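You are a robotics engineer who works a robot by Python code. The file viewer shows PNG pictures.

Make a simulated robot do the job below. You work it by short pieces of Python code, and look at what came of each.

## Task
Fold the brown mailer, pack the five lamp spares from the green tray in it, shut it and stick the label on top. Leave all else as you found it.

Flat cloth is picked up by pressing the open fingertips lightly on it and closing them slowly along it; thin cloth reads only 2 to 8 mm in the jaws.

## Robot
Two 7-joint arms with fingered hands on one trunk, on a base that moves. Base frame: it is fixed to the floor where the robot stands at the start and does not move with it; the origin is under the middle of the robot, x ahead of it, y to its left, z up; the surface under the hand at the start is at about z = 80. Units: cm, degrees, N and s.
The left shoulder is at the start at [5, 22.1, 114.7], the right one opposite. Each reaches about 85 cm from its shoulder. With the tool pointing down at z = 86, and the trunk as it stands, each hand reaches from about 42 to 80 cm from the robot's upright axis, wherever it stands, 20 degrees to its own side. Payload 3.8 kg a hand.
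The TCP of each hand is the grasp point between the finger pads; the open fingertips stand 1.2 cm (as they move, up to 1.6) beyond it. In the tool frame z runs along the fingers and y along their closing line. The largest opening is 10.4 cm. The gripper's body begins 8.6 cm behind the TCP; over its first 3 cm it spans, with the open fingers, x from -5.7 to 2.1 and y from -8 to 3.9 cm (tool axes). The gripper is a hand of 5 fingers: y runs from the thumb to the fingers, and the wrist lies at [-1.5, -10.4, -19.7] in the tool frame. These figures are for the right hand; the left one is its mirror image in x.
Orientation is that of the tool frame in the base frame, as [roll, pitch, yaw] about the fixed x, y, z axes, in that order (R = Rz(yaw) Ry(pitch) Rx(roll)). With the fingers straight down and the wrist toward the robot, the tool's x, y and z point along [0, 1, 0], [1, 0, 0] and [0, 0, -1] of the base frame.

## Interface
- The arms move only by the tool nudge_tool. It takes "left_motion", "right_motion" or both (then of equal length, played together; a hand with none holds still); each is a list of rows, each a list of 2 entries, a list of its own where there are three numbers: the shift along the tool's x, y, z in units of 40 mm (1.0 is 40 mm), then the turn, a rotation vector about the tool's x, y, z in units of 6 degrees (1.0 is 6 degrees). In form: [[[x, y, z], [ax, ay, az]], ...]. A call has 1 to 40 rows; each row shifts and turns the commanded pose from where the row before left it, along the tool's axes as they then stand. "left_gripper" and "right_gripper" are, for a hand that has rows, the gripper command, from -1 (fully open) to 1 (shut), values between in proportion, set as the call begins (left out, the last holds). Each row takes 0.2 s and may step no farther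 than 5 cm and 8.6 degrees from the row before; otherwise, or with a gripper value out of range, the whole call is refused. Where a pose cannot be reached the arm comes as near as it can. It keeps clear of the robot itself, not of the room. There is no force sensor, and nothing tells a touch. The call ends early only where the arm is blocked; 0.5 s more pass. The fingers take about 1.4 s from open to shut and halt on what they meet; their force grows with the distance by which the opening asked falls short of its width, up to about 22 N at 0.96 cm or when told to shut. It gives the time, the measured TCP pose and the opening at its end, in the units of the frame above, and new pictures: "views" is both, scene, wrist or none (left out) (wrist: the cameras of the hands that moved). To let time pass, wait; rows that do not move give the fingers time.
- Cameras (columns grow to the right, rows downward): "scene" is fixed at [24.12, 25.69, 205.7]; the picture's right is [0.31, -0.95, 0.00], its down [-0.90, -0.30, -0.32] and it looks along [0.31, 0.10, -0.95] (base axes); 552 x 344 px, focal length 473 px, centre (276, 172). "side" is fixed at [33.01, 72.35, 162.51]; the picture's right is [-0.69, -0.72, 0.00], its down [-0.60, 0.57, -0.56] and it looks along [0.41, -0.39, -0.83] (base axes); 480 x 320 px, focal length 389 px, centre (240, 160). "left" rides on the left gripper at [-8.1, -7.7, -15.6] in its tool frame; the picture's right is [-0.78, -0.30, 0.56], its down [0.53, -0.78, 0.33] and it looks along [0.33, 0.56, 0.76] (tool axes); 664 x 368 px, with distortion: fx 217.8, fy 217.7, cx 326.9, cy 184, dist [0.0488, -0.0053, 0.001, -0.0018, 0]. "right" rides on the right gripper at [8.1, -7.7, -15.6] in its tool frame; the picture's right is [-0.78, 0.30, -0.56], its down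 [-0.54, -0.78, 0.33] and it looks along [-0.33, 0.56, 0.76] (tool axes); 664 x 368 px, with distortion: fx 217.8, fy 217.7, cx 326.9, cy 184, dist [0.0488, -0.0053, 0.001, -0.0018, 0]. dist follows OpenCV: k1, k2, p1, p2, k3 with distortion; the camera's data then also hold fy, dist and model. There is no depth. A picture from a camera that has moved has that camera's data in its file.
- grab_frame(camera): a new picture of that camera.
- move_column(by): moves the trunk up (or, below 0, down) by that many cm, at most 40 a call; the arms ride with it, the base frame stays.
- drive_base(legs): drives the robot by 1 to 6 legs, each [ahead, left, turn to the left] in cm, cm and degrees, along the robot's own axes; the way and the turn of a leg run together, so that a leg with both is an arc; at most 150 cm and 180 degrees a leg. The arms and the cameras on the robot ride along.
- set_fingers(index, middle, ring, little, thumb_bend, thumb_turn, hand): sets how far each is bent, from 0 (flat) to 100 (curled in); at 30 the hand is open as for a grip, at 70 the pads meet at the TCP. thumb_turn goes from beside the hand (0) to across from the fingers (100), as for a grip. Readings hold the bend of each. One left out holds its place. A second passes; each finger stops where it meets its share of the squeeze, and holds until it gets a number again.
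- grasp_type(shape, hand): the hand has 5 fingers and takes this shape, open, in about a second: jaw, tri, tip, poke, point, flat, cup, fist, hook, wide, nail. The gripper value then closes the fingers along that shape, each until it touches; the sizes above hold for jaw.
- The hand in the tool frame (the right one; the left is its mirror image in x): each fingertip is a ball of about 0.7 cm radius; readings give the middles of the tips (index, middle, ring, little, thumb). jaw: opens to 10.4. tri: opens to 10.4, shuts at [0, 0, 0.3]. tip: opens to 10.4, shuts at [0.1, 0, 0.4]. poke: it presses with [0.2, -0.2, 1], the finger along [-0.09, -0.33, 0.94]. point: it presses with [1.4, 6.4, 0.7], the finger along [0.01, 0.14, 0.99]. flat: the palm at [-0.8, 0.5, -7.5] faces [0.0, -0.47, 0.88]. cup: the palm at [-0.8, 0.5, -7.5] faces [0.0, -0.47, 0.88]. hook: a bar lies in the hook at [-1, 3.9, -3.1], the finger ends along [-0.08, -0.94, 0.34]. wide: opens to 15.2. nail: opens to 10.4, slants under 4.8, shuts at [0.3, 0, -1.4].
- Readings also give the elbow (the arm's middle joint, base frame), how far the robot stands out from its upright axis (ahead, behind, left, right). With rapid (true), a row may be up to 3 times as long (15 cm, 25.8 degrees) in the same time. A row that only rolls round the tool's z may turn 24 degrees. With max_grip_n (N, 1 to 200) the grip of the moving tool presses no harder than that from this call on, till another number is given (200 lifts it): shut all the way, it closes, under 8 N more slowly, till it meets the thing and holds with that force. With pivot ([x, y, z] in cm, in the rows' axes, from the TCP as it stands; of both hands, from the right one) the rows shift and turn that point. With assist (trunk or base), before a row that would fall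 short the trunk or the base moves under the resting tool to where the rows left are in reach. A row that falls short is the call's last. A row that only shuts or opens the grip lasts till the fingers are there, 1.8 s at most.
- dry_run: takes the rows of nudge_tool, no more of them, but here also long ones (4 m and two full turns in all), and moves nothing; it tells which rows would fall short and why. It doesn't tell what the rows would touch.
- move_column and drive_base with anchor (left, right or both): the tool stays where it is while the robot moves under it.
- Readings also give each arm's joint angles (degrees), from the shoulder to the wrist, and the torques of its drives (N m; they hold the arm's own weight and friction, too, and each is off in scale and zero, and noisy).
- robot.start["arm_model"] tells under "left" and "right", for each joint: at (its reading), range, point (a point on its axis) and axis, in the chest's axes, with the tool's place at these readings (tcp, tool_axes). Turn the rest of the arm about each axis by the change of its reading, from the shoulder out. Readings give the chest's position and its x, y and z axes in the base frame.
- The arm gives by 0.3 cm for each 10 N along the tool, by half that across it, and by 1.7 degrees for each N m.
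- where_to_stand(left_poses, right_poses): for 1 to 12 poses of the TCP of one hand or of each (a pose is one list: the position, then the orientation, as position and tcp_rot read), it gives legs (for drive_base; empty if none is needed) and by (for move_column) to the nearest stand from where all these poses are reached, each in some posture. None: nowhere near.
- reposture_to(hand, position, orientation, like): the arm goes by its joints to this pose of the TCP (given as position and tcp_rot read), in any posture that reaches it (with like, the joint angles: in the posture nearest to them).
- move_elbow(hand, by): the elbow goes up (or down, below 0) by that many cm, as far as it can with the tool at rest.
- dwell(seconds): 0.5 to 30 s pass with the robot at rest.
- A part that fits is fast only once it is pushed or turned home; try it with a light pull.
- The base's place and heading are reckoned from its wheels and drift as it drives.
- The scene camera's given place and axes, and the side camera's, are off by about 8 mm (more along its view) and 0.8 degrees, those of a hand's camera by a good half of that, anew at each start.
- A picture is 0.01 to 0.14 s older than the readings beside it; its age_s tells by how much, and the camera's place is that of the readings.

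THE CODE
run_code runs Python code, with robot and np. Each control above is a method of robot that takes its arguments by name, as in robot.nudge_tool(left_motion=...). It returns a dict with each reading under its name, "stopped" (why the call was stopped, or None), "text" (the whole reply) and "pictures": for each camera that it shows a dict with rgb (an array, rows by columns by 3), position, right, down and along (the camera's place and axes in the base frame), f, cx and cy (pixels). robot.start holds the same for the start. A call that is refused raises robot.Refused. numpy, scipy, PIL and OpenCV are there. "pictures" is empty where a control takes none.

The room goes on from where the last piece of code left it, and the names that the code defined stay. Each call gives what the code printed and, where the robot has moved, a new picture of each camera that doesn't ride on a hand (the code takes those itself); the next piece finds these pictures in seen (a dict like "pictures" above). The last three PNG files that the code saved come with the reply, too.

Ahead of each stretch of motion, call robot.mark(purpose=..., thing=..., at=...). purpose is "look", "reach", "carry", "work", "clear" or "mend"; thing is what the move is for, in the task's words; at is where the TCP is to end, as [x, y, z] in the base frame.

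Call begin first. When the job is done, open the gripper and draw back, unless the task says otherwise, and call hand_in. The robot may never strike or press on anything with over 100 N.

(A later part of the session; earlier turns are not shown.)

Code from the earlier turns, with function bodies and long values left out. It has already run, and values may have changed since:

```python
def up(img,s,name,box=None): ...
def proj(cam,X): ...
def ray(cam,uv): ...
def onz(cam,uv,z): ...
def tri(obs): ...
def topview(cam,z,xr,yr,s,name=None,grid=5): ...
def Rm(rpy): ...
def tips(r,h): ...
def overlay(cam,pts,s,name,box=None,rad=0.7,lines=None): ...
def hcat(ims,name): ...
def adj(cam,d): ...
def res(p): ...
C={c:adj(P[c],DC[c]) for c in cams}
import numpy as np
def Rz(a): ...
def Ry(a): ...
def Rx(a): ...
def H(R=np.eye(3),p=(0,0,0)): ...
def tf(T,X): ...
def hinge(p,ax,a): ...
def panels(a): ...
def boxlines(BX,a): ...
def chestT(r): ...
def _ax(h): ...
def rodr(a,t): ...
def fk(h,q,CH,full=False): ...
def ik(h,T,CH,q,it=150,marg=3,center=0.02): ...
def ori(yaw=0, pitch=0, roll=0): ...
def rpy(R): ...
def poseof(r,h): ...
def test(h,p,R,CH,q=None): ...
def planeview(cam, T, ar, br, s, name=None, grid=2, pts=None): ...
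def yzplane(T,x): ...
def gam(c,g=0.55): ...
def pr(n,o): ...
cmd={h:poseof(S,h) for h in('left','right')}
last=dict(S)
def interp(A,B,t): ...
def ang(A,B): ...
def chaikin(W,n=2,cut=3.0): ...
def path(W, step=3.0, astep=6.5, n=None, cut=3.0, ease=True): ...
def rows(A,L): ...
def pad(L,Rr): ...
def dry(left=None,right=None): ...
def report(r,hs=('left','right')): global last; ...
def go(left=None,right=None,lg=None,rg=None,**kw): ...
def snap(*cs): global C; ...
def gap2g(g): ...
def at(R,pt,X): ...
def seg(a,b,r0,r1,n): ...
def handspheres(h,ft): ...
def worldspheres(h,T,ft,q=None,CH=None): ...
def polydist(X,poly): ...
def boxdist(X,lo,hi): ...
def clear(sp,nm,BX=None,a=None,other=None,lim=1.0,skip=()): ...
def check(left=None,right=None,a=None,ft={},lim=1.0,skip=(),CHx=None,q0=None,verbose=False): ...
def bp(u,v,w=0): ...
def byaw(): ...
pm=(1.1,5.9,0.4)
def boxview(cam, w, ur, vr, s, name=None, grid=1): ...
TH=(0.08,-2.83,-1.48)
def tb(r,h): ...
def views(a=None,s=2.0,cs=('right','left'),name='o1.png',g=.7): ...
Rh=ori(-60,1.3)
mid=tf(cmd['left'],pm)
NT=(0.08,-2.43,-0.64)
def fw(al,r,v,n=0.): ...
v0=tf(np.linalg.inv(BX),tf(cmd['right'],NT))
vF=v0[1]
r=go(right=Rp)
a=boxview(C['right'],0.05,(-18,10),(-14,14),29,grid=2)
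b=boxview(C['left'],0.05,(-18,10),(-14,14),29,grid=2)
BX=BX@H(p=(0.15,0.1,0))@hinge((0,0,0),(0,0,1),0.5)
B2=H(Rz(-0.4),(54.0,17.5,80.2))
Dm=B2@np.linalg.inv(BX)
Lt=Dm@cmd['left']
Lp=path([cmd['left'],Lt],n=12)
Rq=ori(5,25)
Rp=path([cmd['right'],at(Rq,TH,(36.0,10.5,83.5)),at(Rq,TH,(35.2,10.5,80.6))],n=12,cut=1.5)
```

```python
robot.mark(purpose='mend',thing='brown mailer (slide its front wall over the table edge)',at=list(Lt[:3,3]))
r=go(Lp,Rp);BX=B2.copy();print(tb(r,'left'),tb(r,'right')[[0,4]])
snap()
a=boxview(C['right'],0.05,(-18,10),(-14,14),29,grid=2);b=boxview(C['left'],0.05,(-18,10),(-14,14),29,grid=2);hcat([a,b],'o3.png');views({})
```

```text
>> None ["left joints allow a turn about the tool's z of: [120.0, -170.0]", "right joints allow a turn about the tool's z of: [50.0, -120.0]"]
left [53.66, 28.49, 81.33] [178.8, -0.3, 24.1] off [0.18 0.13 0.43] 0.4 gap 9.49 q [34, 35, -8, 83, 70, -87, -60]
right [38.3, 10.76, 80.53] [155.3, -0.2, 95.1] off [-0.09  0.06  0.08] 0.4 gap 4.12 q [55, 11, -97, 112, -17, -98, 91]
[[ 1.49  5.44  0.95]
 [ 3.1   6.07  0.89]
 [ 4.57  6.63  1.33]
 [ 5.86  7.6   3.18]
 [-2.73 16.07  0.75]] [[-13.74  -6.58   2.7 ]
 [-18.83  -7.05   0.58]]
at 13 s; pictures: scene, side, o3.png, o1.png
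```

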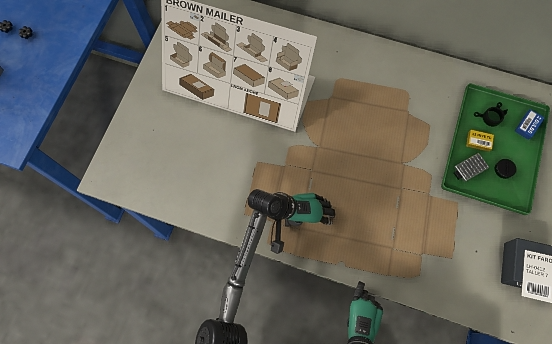

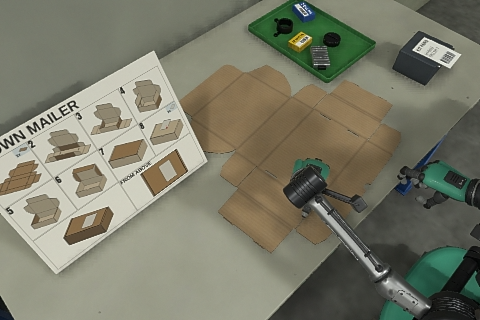

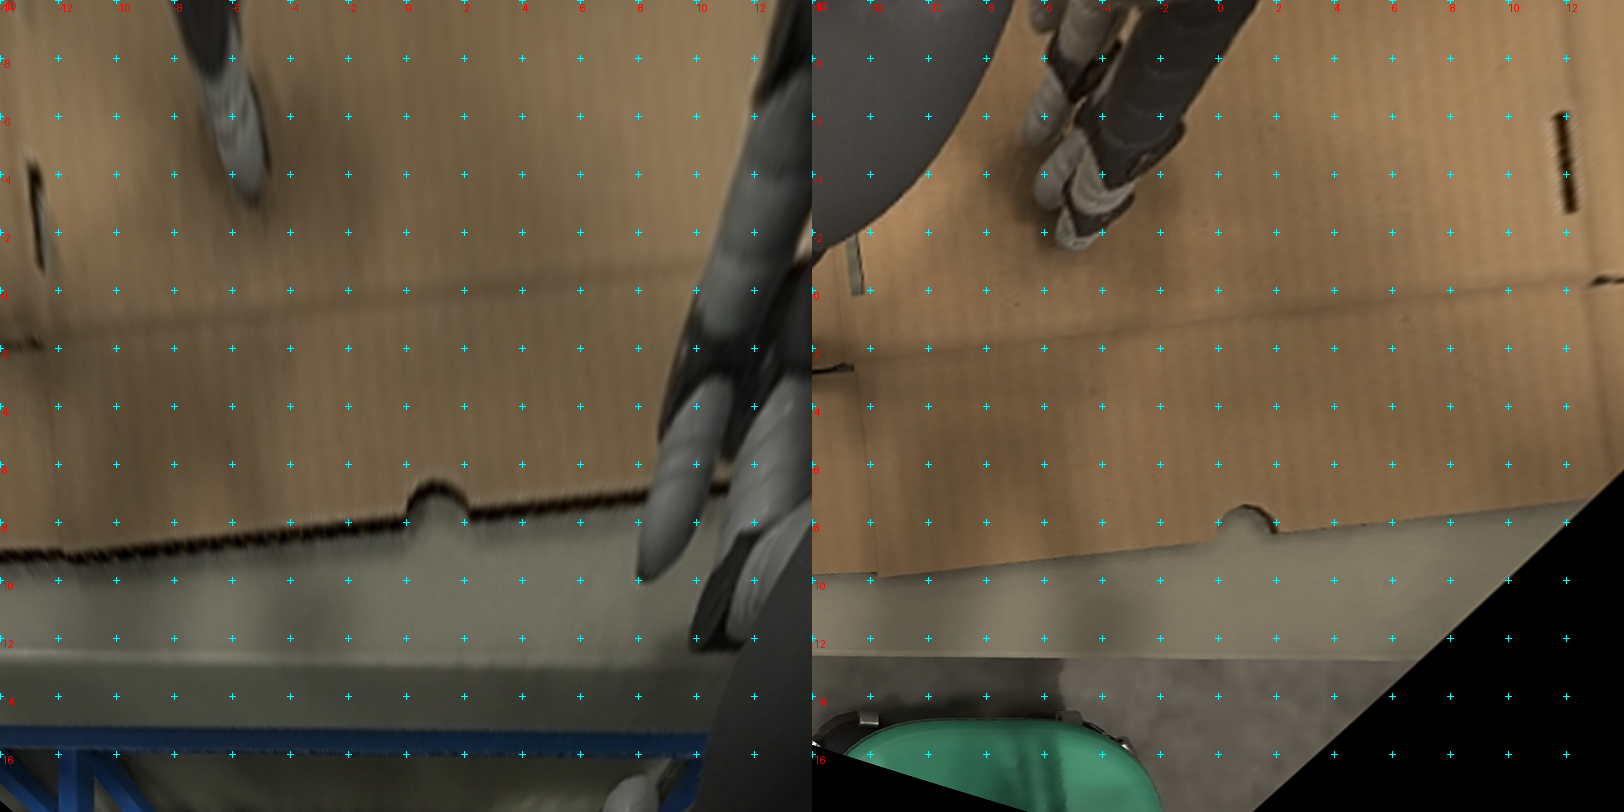

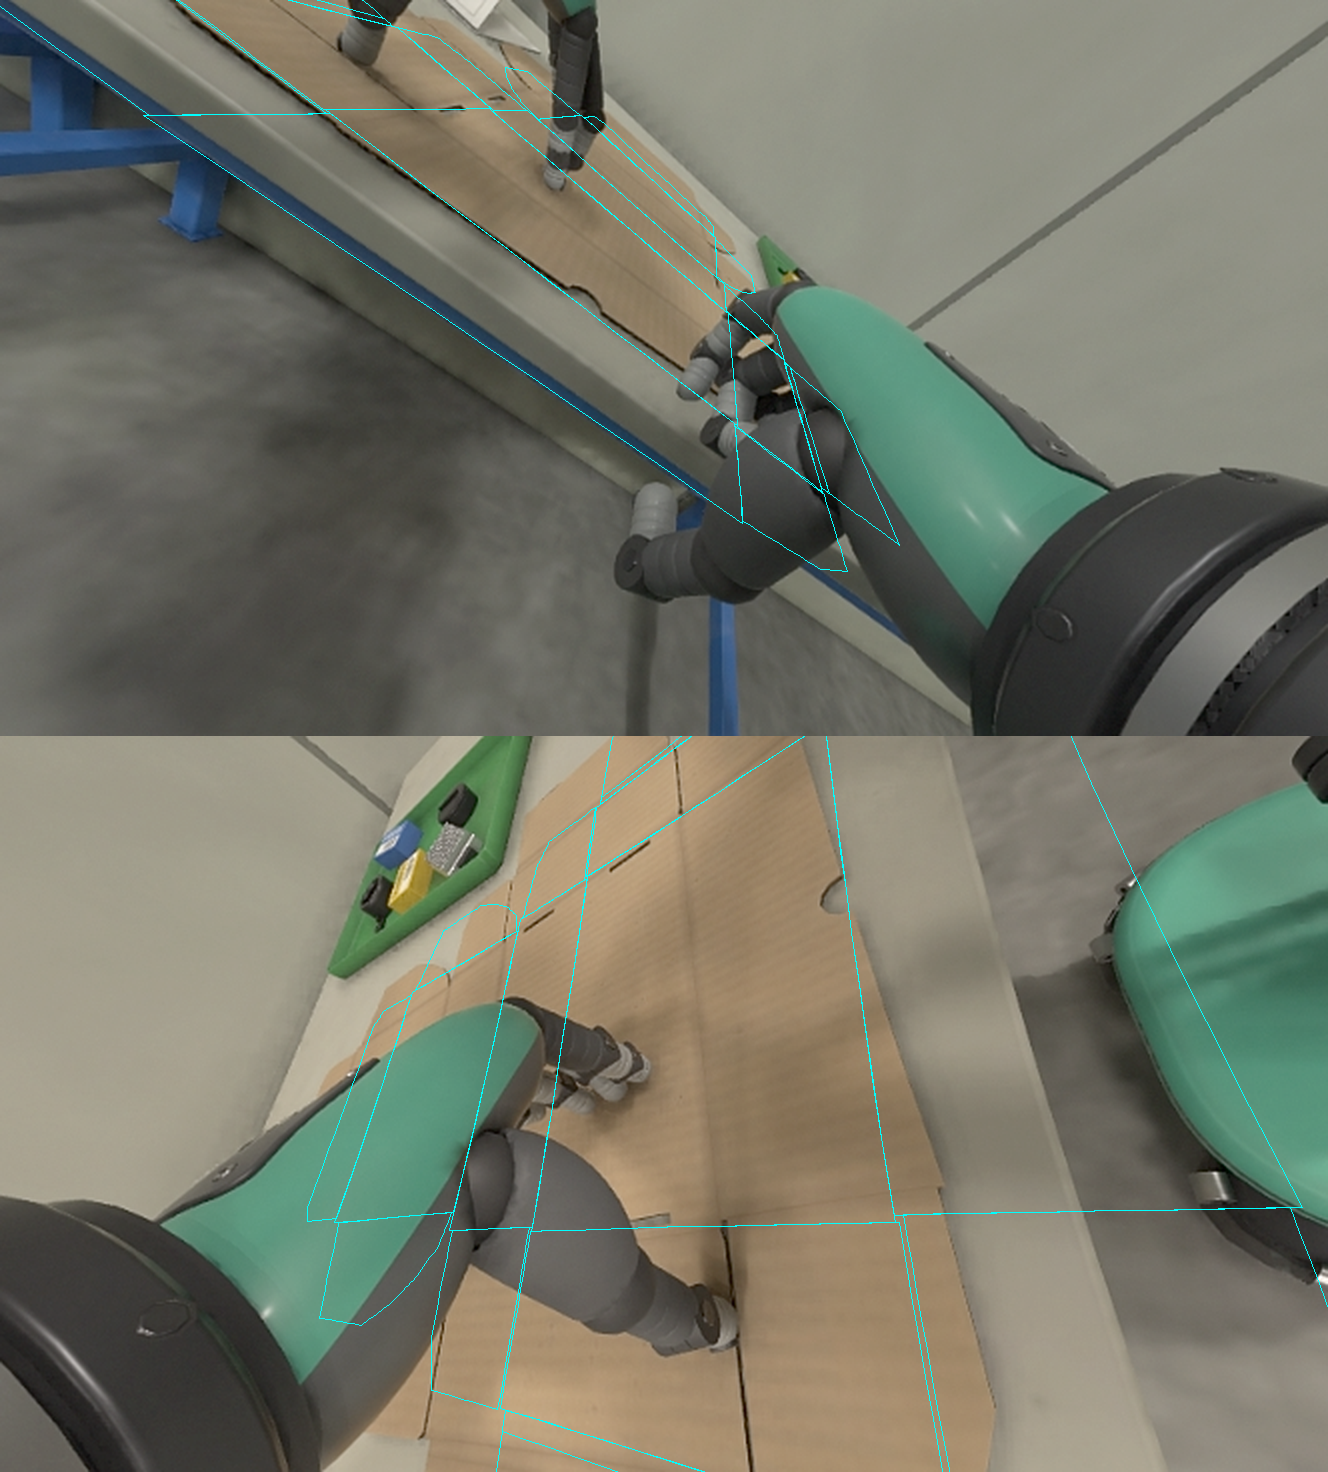

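```python
BX=H(Rz(5.6),(61.39,18.2,80.2))
robot.mark(purpose='mend',thing='brown mailer (grip the base with the pads)',at=list(bp(1.3,9,-0.8)))
r=report(robot.grasp_type(shape='wide',hand='left'));print(r['left_fingertips'],r['left_bend']);print(tb(r,'left'))
```

```text
left [53.55, 28.54, 80.78] [178.7, -0.3, 23.9] off [ 0.07  0.18 -0.12] 0.3 gap 15.1 q [34, 35, -8, 83, 70, -86, -60]
right [38.32, 10.8, 80.54] [155.3, -0.2, 95.1] off [-0.07  0.1   0.09] 0.4 gap 4.12 q [55, 11, -97, 112, -17, -98, 91]
[[-0.61, 8.18, -1.34], [1.08, 8.04, -1.22], [2.81, 7.94, -1.32], [4.48, 7.39, -3.12], [-0.08, -8.28, -1.41]] [15.0, 17.0, 16.0, 7.0, 0.0, 100.0]
[[-4.82  3.13  2.1 ]
 [-3.26  3.79  1.99]
 [-1.65  4.43  2.09]
 [-0.26  5.51  3.89]
 [-9.48 18.92  1.8 ]]
at 14 s; pictures: scene, side
```

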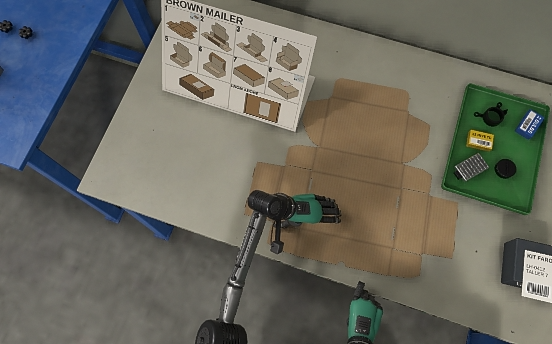

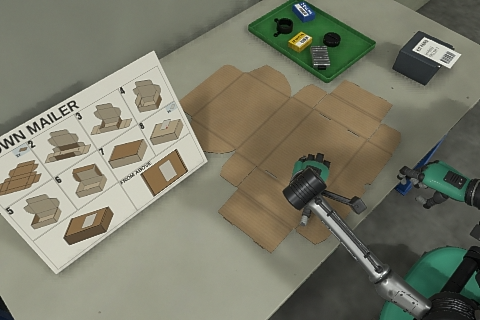

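```python
Rh=ori(-66,0.3)
L1=H(Rh,bp(1.5,9,0.6));L2=H(Rh,bp(1.5,9,-0.95))
Lp=path([cmd['left'],H(Rh,bp(1.2,9.1,1.0)),H(Rh,bp(1.5,9,-0.2))],step=2.5,cut=1)+[H(Rh,bp(1.5,9,w)) for w in(-.65,-.95,-.95)]
Dm=B2@np.linalg.inv(BX);Lt=Dm@L2
Lp+=path([L2,Lt],n=10)
check(Lp,None,a={});print(dry(Lp))
robot.mark(purpose='mend',thing='brown mailer (slide its front wall over the table edge)',at=list(Lt[:3,3]))
r=go(Lp);BX=B2.copy();print(tb(r,'left'),tb(r,'right')[[0,4]])
snap()
a=boxview(C['right'],0.05,(-18,10),(-14,14),29,grid=2);b=boxview(C['left'],0.05,(-18,10),(-14,14),29,grid=2);hcat([a,b],'o3.png');views({})
```

```text
rows 19 ik err {'left': np.float64(0.0), 'right': np.float64(0.0)} end q {'left': [42, 35, -19, 74, 74, -84, -66], 'right': [43, 12, -88, 113, -27, -94, 81]}
  l base/middle_tip -0.47@7; l table/middle_tip -0.39@7; l base/ring_tip -0.37@7; l Ol/thumb_tip -0.36@18; l base/index_tip -0.35@7; l table/ring_tip -0.29@7; l table/thumb_tip -0.28@18; l table/index_tip -0.27@7; l base/middle 0.55@7; l base/index 0.56@18; l Ol/thumb 0.56@18; l base/ring 0.59@7; l table/middle 0.63@7; l table/thumb 0.64@18; l table/index 0.64@18; l table/ring 0.67@7
every row is in reach
left fingertips at the last pose, as now bent (base frame): [[57.5, 18.7, 80.7], [59.1, 19.3, 80.5], [60.7, 20.0, 80.6], [62.1, 21.1, 82.5], [52.9, 34.5, 80.6]]
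>> None ["left joints allow a turn about the tool's z of: [60.0, -180.0]"]
left [55.71, 26.56, 79.71] [179.4, -0.3, 18.2] off [0.15 0.07 0.46] 0.5 gap 15.18 q [40, 31, -13, 74, 69, -87, -67]
right [38.29, 10.81, 80.5] [155.3, -0.2, 95.1] off [-0.1   0.11  0.05] 0.4 gap 4.12 q [55, 11, -97, 112, -17, -98, 91]
[[ 3.61  1.1   1.08]
 [ 5.3   1.48  0.89]
 [ 6.96  2.11  1.32]
 [ 8.34  3.42  3.12]
 [-1.08 16.99  0.96]] [[-13.75  -6.53   2.67]
 [-18.85  -7.     0.55]]
at 19 s; pictures: scene, side, o3.png, o1.png
```

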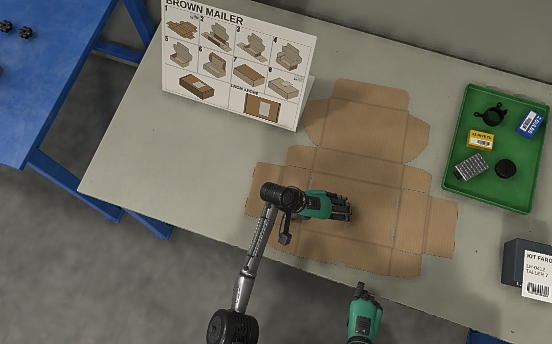

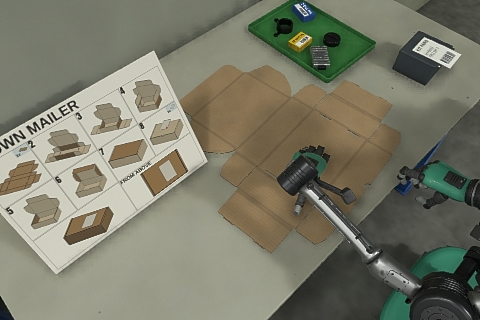

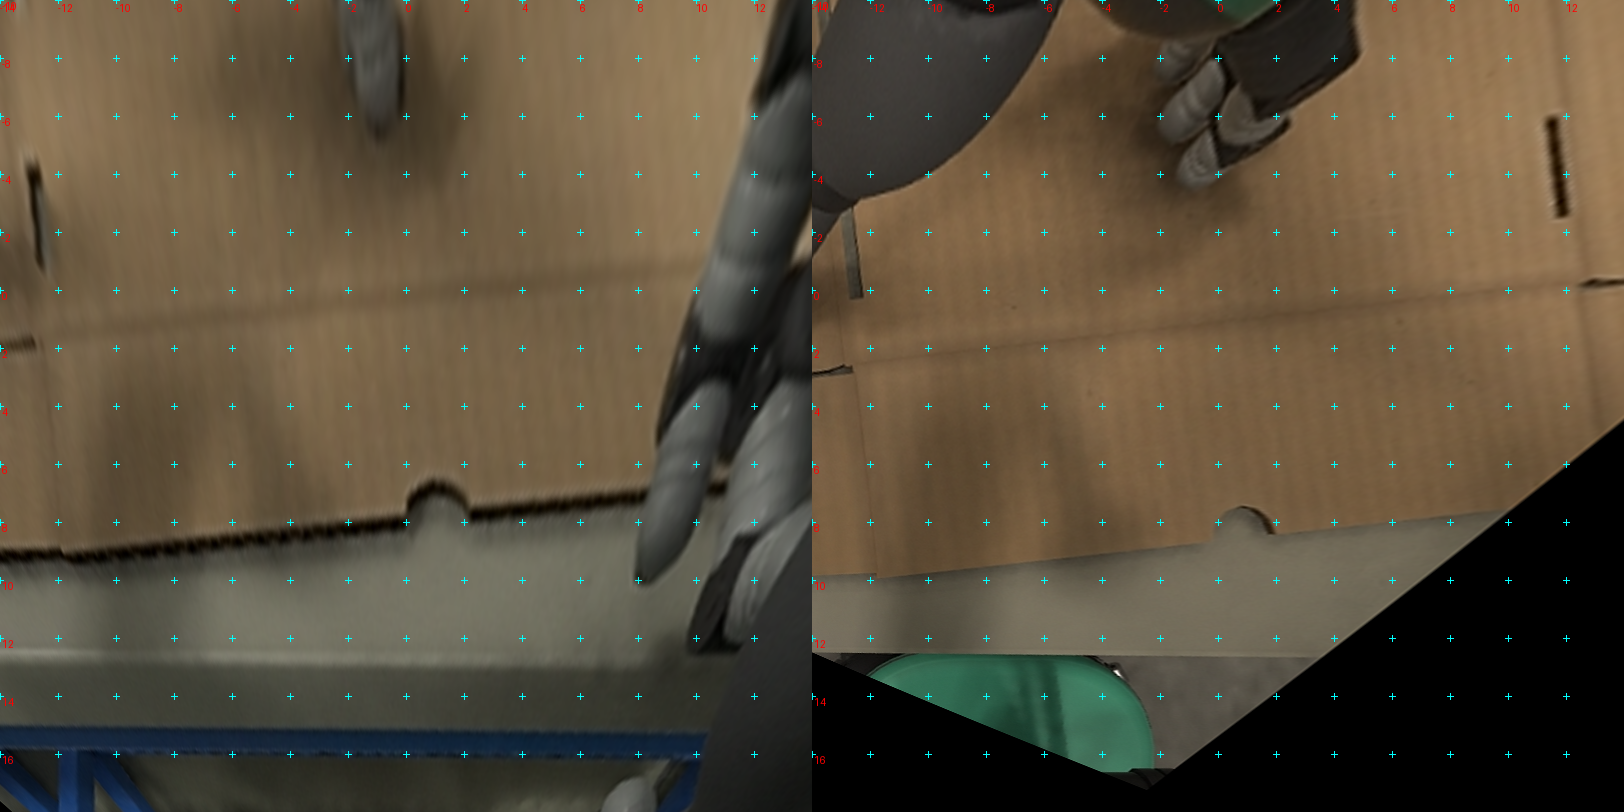

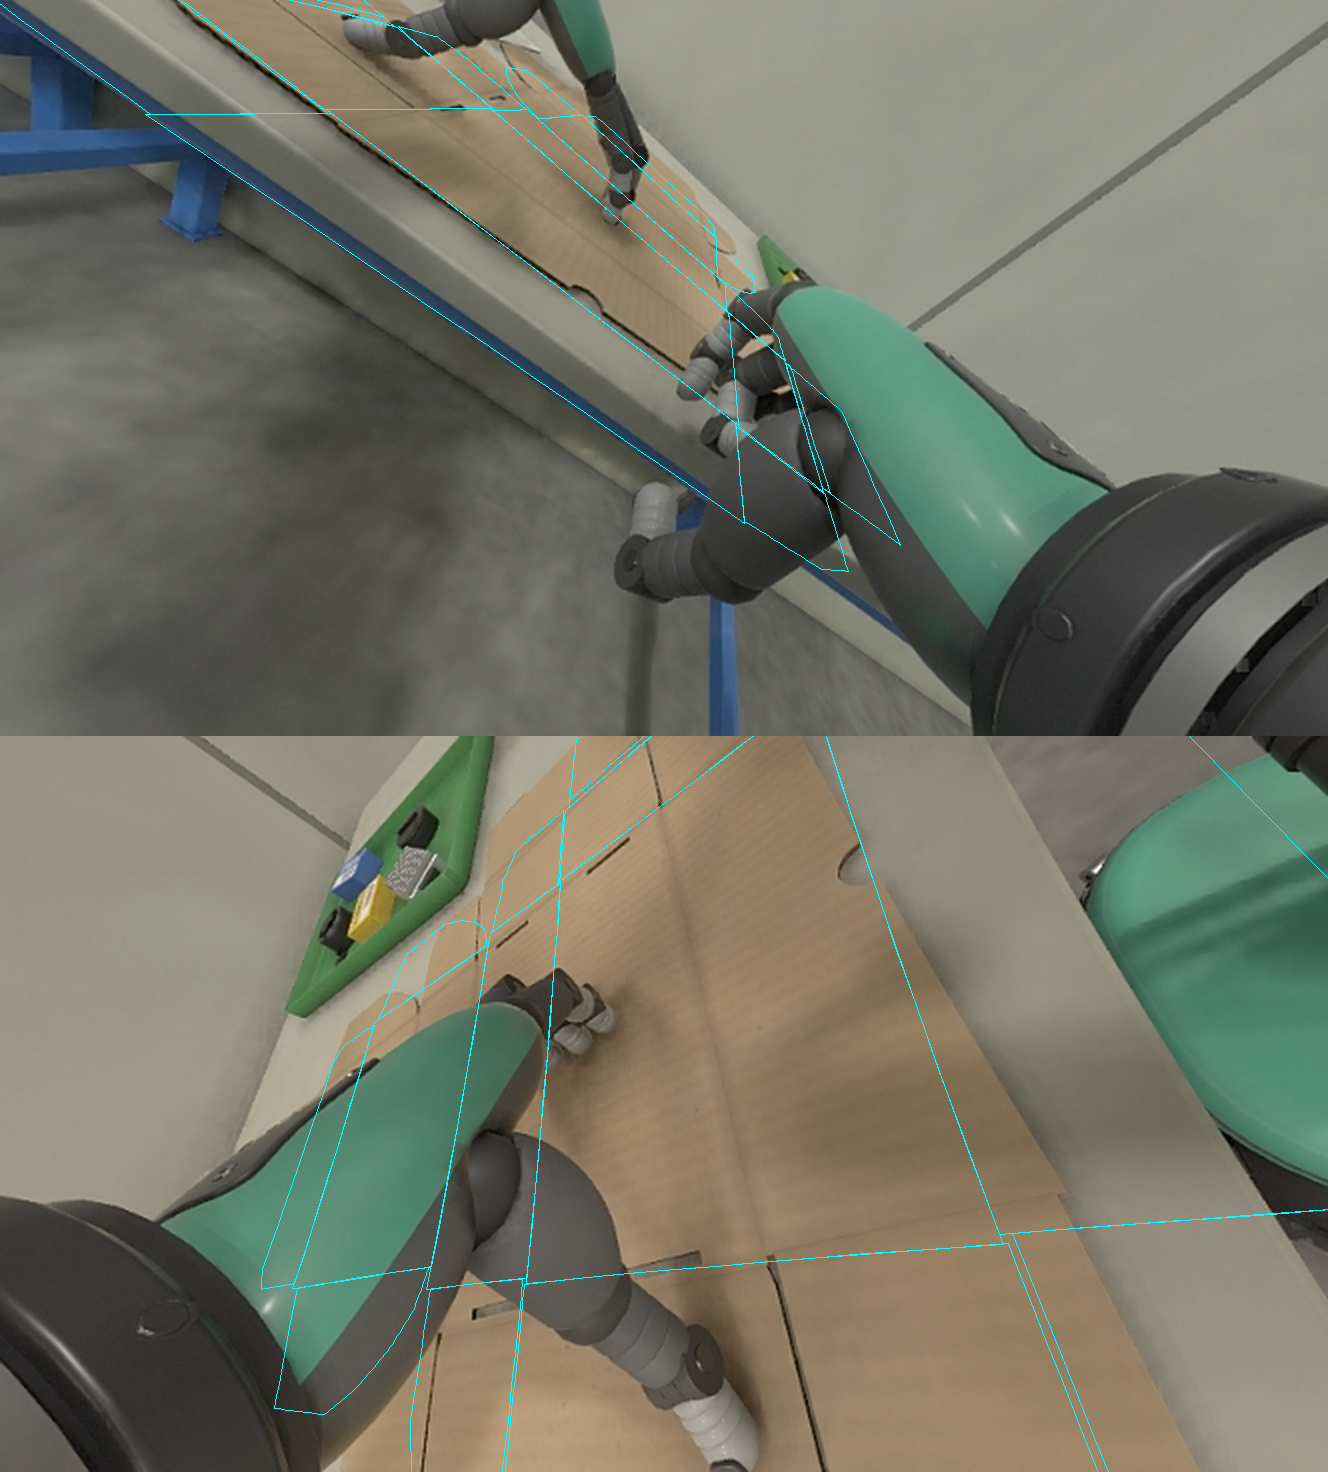

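```python
BX=H(Rz(5.6),(61.39,18.2,80.2))
Rh=ori(-66,0.0);c0=cmd['left']
Lp=path([c0,H(p=(0.3,0,1.3))@c0,H(Rh,bp(1.2,9.1,0.5)),H(Rh,bp(1.5,9,-0.2))],n=9,cut=1)+[H(Rh,bp(1.5,9,w)) for w in(-.65,-1.05)]
vF=-3.8;Rs=ori(5.6,8)
Rp=path([cmd['right'],at(ori(5.6,20),NT,(38.5,11.5,82.6)),at(Rs,NT,bp(-17.2,vF,1.3)),at(Rs,NT,bp(-16.5,vF,0.4))],n=10,cut=1.5)+[at(Rs,NT,bp(-16.4,vF,0.05))]
check(Lp,Rp,a={});print(dry(Lp,Rp))
robot.mark(purpose='reach',thing='front wall edge of the mailer',at=list(Rp[-1][:3,3]))
r=go(Lp,Rp);print(tb(r,'left'),tb(r,'right')[[0,4]])
snap()
a=boxview(C['right'],0.05,(-20,-6),(-7,8),55);b=boxview(C['left'],0.05,(-20,-6),(-7,8),55);hcat([a,b],'o3.png')
```

```text
rows 11 ik err {'left': np.float64(0.0), 'right': np.float64(0.0)} end q {'left': [55, 27, -20, 52, 67, -81, -70], 'right': [58, 5, -79, 93, 6, -85, 75]}
  l base/middle_tip -0.54@10; l table/middle_tip -0.46@10; l base/index_tip -0.34@10; l Ol/thumb_tip -0.29@10; l table/index_tip -0.26@10; l table/thumb_tip -0.21@10; l base/ring_tip -0.12@10; l table/ring_tip -0.04@10; r table/thumb_tip 0.21@10; l base/middle 0.50@10; l base/index 0.57@10; l table/middle 0.58@10; r F/thumb_tip 0.60@10; l Ol/thumb 0.64@10; l table/index 0.65@10; r F/index_tip 0.69@10; l table/thumb 0.72@10; r table/thumb 0.75@10; r table/index_tip 0.77@10; l base/ring 0.82@10; l table/ring 0.90@10; l B/ring_tip 1.00@10
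every row is in reach
left fingertips at the last pose, as now bent (base frame): [[64.8, 19.7, 80.6], [66.4, 20.3, 80.4], [67.9, 21.0, 80.8], [69.2, 22.3, 82.7], [58.5, 35.1, 80.8]]
right fingertips at the last pose, as now bent (base frame): [[50.4, 13.4, 81.7], [47.0, 12.1, 84.5], [46.7, 10.4, 85.4], [46.5, 9.3, 85.9], [44.9, 13.0, 81.0]]
>> None ["left joints allow a turn about the tool's z of: [20.0, -180.0]", "right joints allow a turn about the tool's z of: [60.0, -160.0]"]
left [62.03, 27.33, 79.43] [179.4, -0.3, 24.0] off [0.03 0.03 0.28] 0.7 gap 15.18 q [54, 26, -16, 52, 64, -82, -71]
right [47.89, 12.93, 80.0] [172.0, -0.2, 95.4] off [-0.04 -0.05  0.05] 0.3 gap 4.12 q [60, 6, -81, 93, 8, -84, 77]
[[ 3.47  1.04  0.8 ]
 [ 5.19  1.43  0.74]
 [ 6.81  2.04  1.04]
 [ 8.17  3.25  2.94]
 [-1.13 17.06  0.72]] [[-11.42  -3.85   1.52]
 [-16.93  -3.81   0.96]]
at 21 s; pictures: scene, side, o3.png
```

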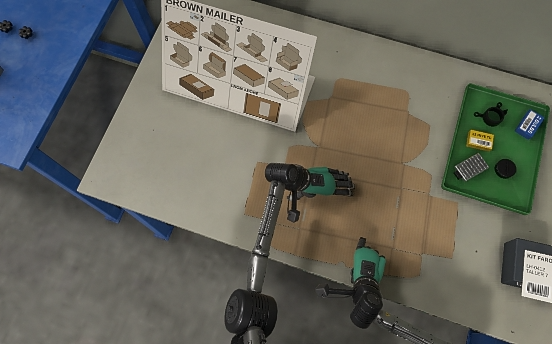

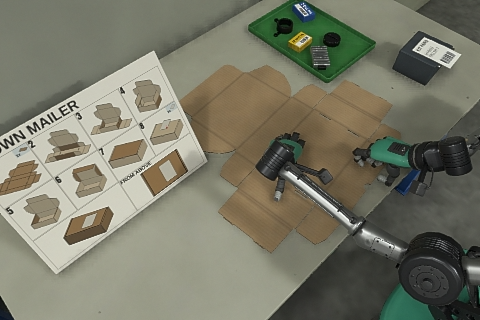

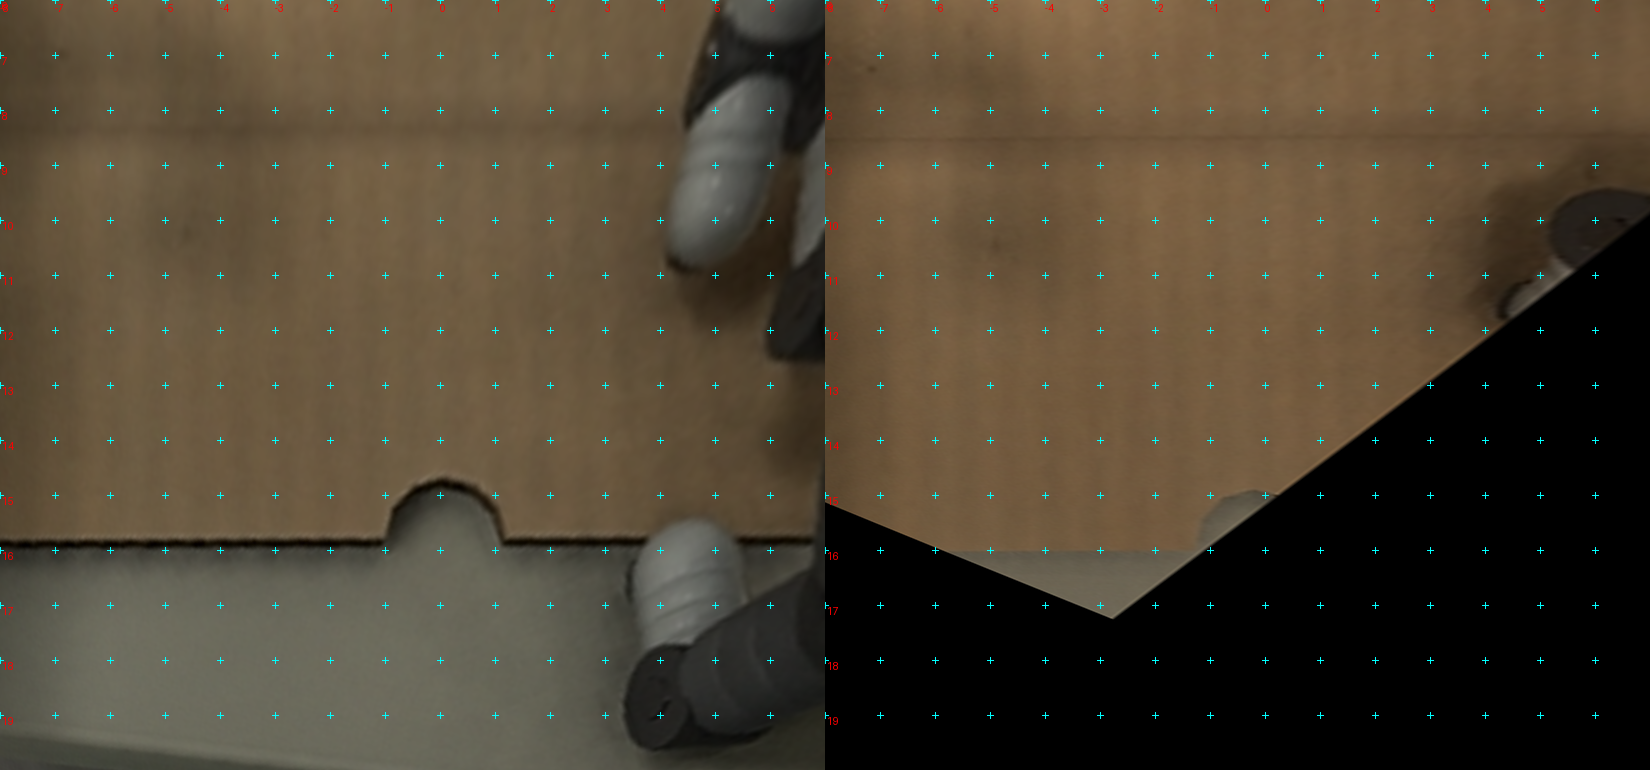

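```python
Lp=[H(Rh,bp(1.5,9,w)) for w in(-1.25,-1.4)]
Rp=[at(Rs,NT,bp(u,vF,w)) for u,w in((-16.35,-.2),(-16.2,-.33),(-15.9,-.33),(-15.65,-.33),(-15.45,-.33),(-15.35,-.33))]
robot.mark(purpose='work',thing='front wall of the mailer',at=list(Rp[-1][:3,3]))
r=go(Lp,Rp);print(tb(r,'left'),tb(r,'right')[[0,4]],r['right_fingertips'][4],r['left_bend'])
snap()
a=boxview(C['right'],0.05,(-20,-6),(-7,8),55);b=boxview(C['left'],0.05,(-20,-6),(-7,8),55);hcat([a,b],'o3.png')
overlay(gam(C['right'],.6),[],14,'o2.png',(270,205,360,285))
```

```text
>> None ["left joints allow a turn about the tool's z of: [20.0, -180.0]", "right joints allow a turn about the tool's z of: [60.0, -150.0]"]
left [62.18, 27.45, 79.4] [179.2, -0.8, 24.0] off [0.18 0.15 0.6 ] 1.1 gap 15.18 q [55, 26, -16, 52, 65, -82, -71]
right [48.56, 13.14, 79.88] [172.2, -0.1, 95.5] off [-0.42  0.06  0.31] 0.2 gap 4.12 q [60, 5, -81, 90, 9, -83, 76]
[[ 3.61  1.15  0.79]
 [ 5.39  1.59  0.78]
 [ 6.96  2.15  1.07]
 [ 8.3   3.36  2.98]
 [-0.99 17.12  0.67]] [[-10.73  -3.7    1.39]
 [-16.37  -3.64   0.63]] [0.14, -2.95, -1.36] [15.0, 15.0, 13.0, 1.0, 0.0, 100.0]
at 23 s; pictures: scene, side, o3.png, o2.png
```

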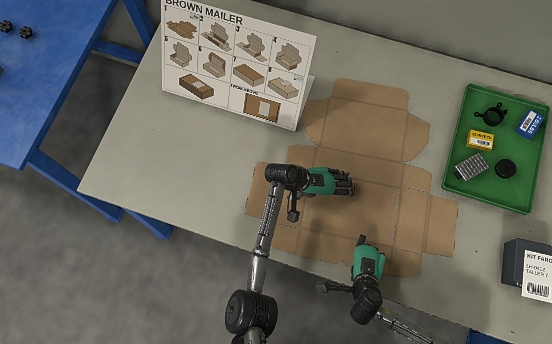

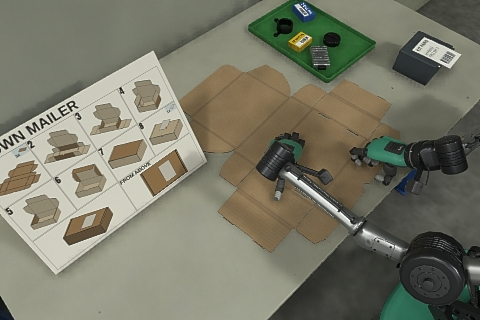

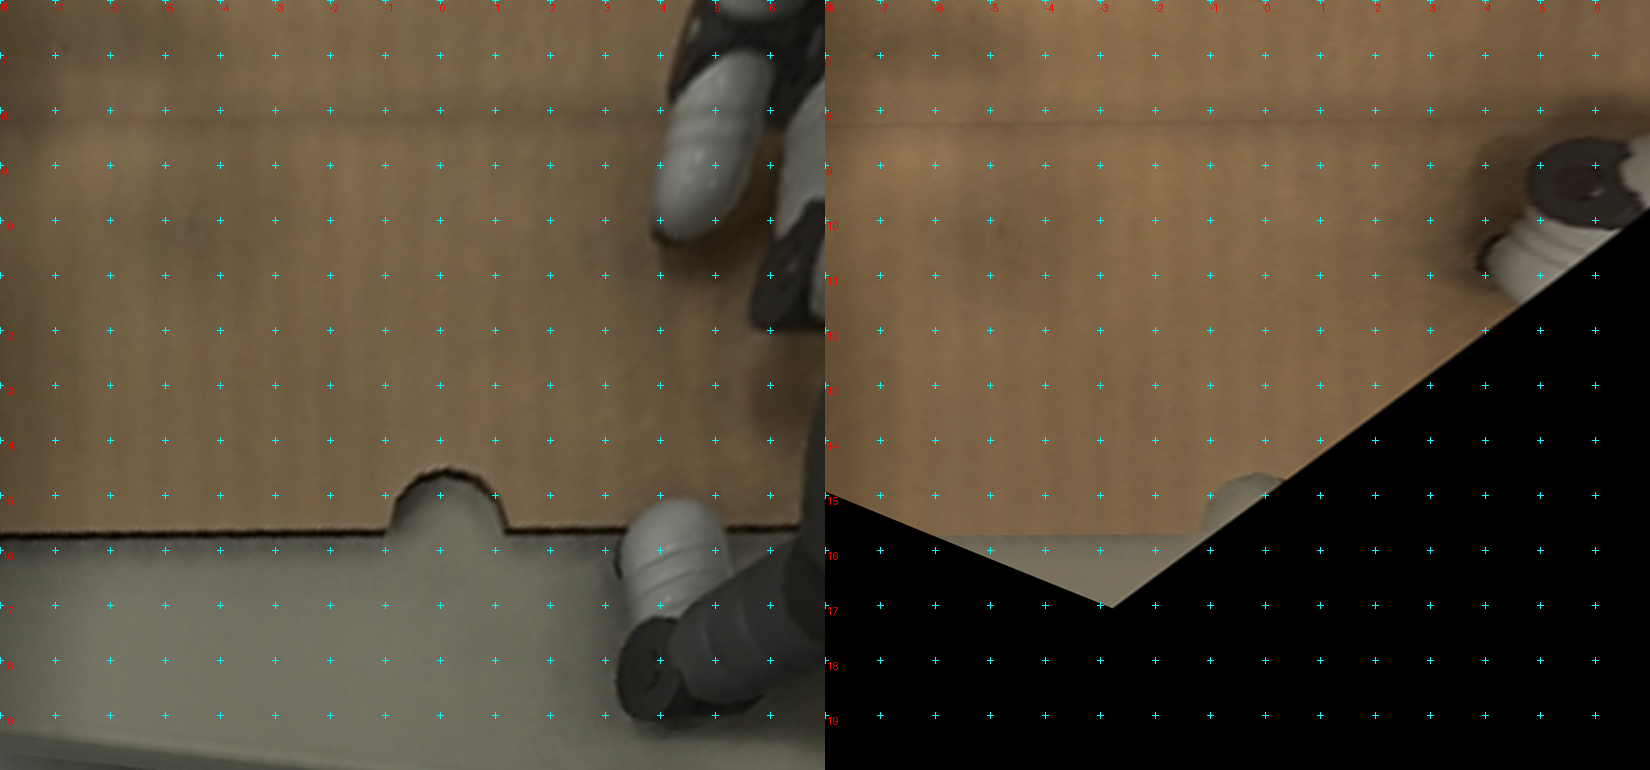

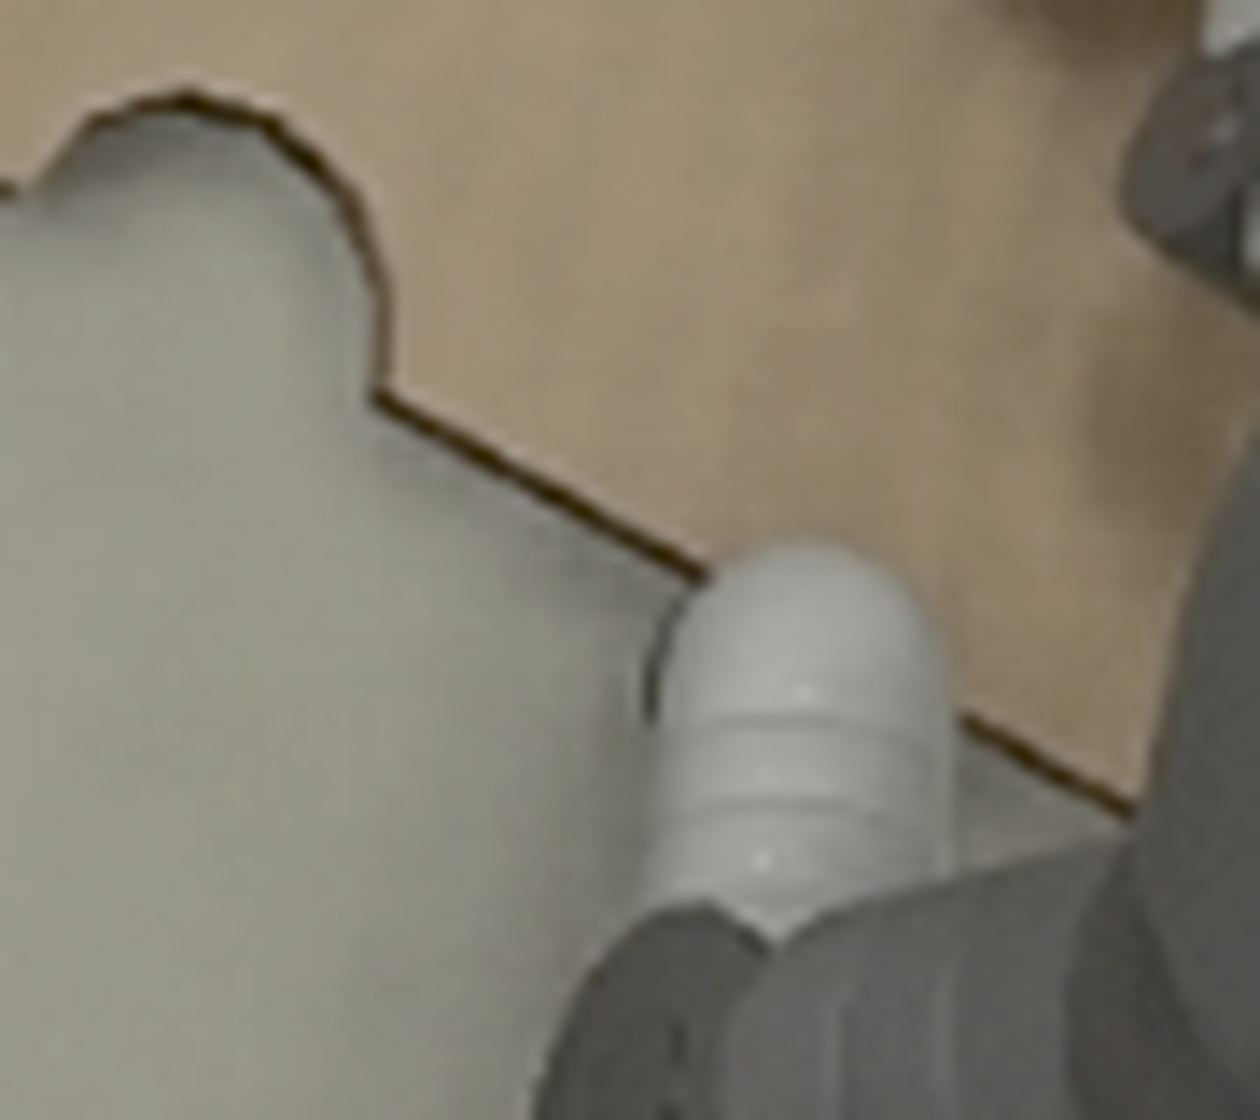

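```python
BX=BX@H(p=(0.2,-0.05,0))@hinge((0,0,0),(0,0,1),0.3)
v0=tf(np.linalg.inv(BX),tf(cmd['right'],NT));print(v0);vF=v0[1]
Rp=[at(Rs,NT,fw(al,r_,vF)) for al,r_ in((-1,7.12),(0.5,7.1),(2.5,7.08),(5,7.05),(9,7.02),(14,7.0),(20,7.0))]
r=go(right=Rp);print(tb(r,'right')[[0,4]],r['right_fingertips'][4])
snap();views({'F':20})
```

```text
[-15.56942171  -3.66852936  -0.33      ]
>> None ["right joints allow a turn about the tool's z of: [60.0, -150.0]"]
left [62.35, 27.39, 79.5] [179.2, -0.8, 24.1] off [0.35 0.09 0.7 ] 1.1 gap 15.18 q [55, 26, -16, 52, 64, -82, -71]
right [49.52, 13.18, 82.24] [172.0, -0.2, 95.4] off [-0.02  0.04 -0.06] 0.3 gap 3.96 q [63, 5, -79, 92, 11, -85, 75]
[[-10.    -3.66   3.76]
 [-15.37  -3.45   3.18]] [0.25, -2.66, -1.52]
at 25 s; pictures: scene, side, o1.png
```

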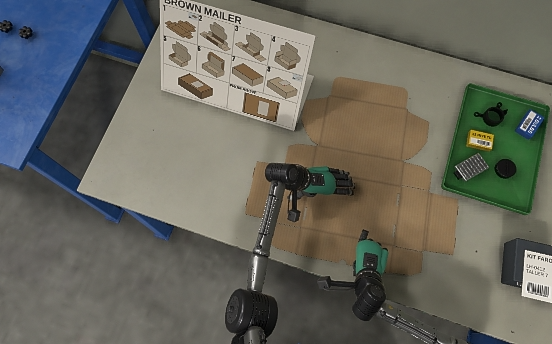

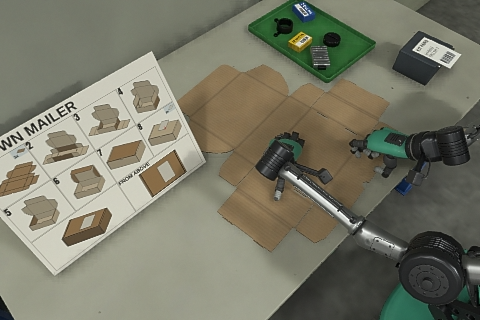

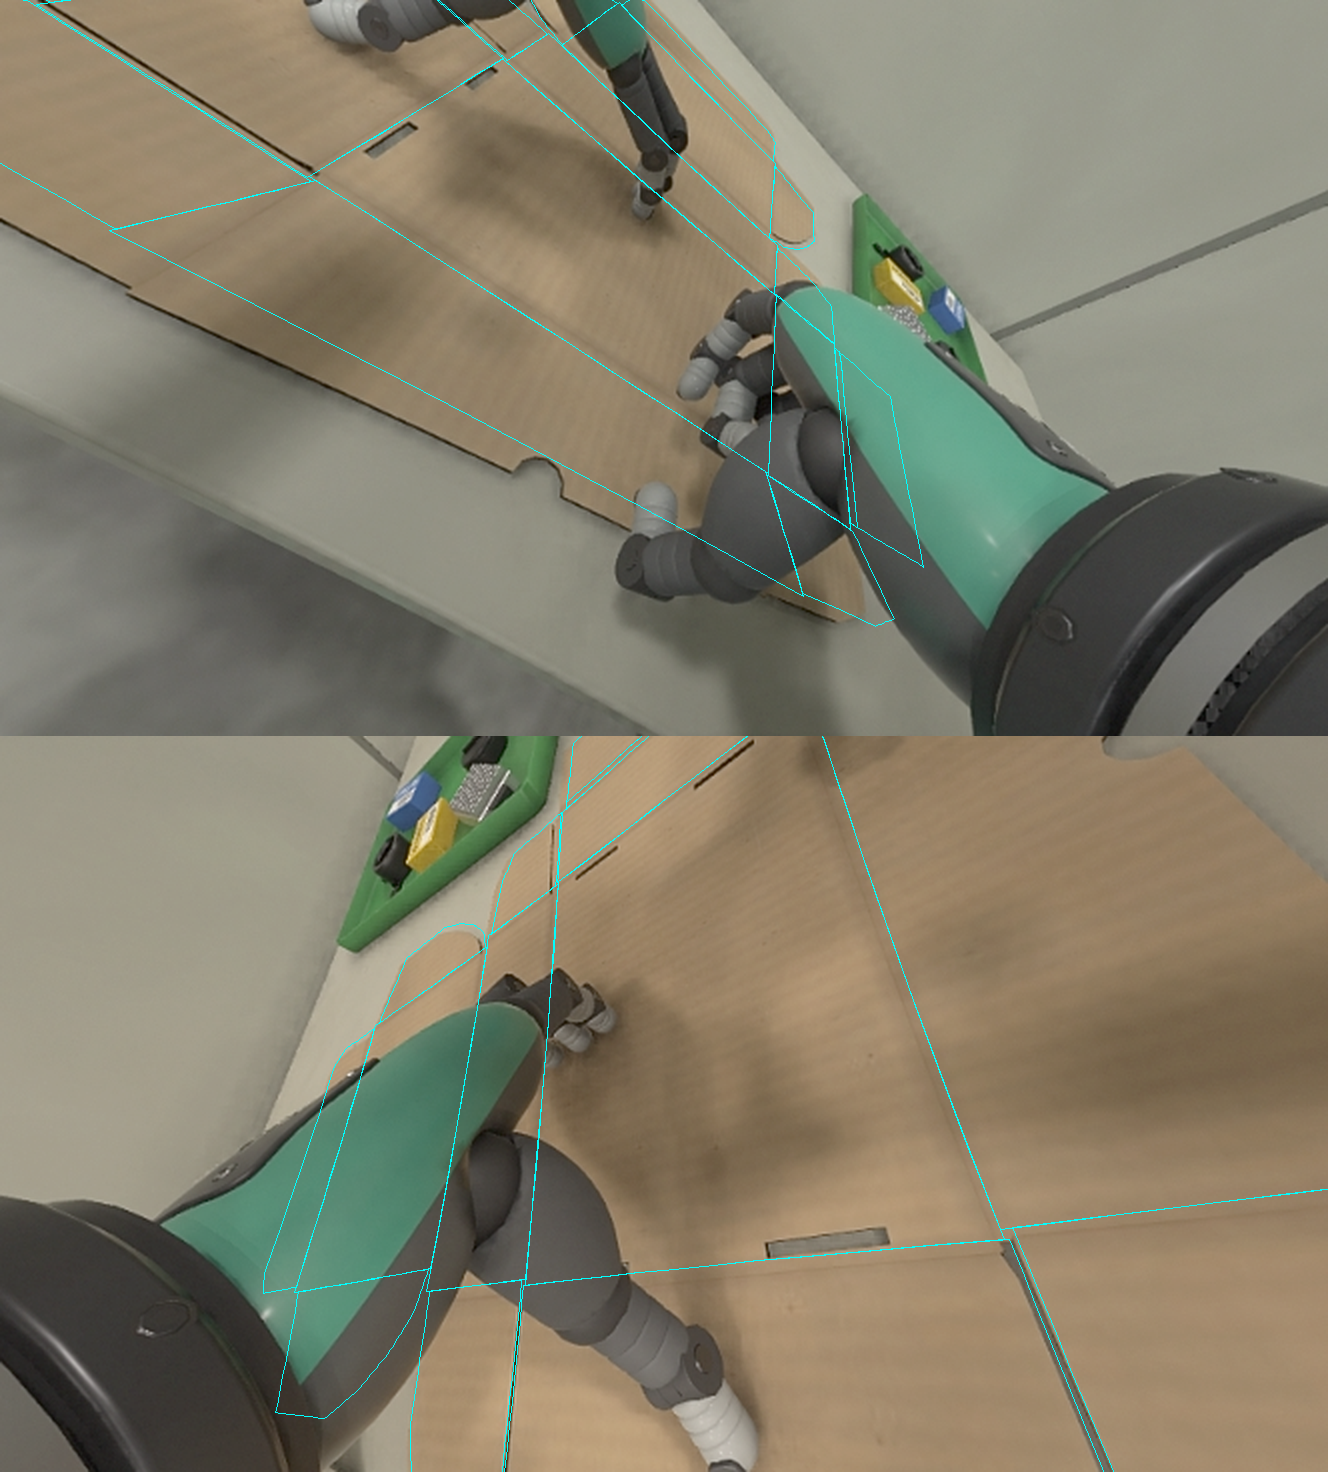

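```python
a=boxview(C['right'],0.05,(-18,10),(-14,14),29,grid=2);b=boxview(C['left'],0.05,(-18,10),(-14,14),29,grid=2);hcat([a,b],'o3.png')
topview(C['scene'],80.25,(35,105),(-15,55),20,'t1.png')
topview(C['side'],80.25,(35,105),(-15,55),20,'t4.png')
```

```text
at 25 s; pictures: o3.png, t1.png, t4.png
```

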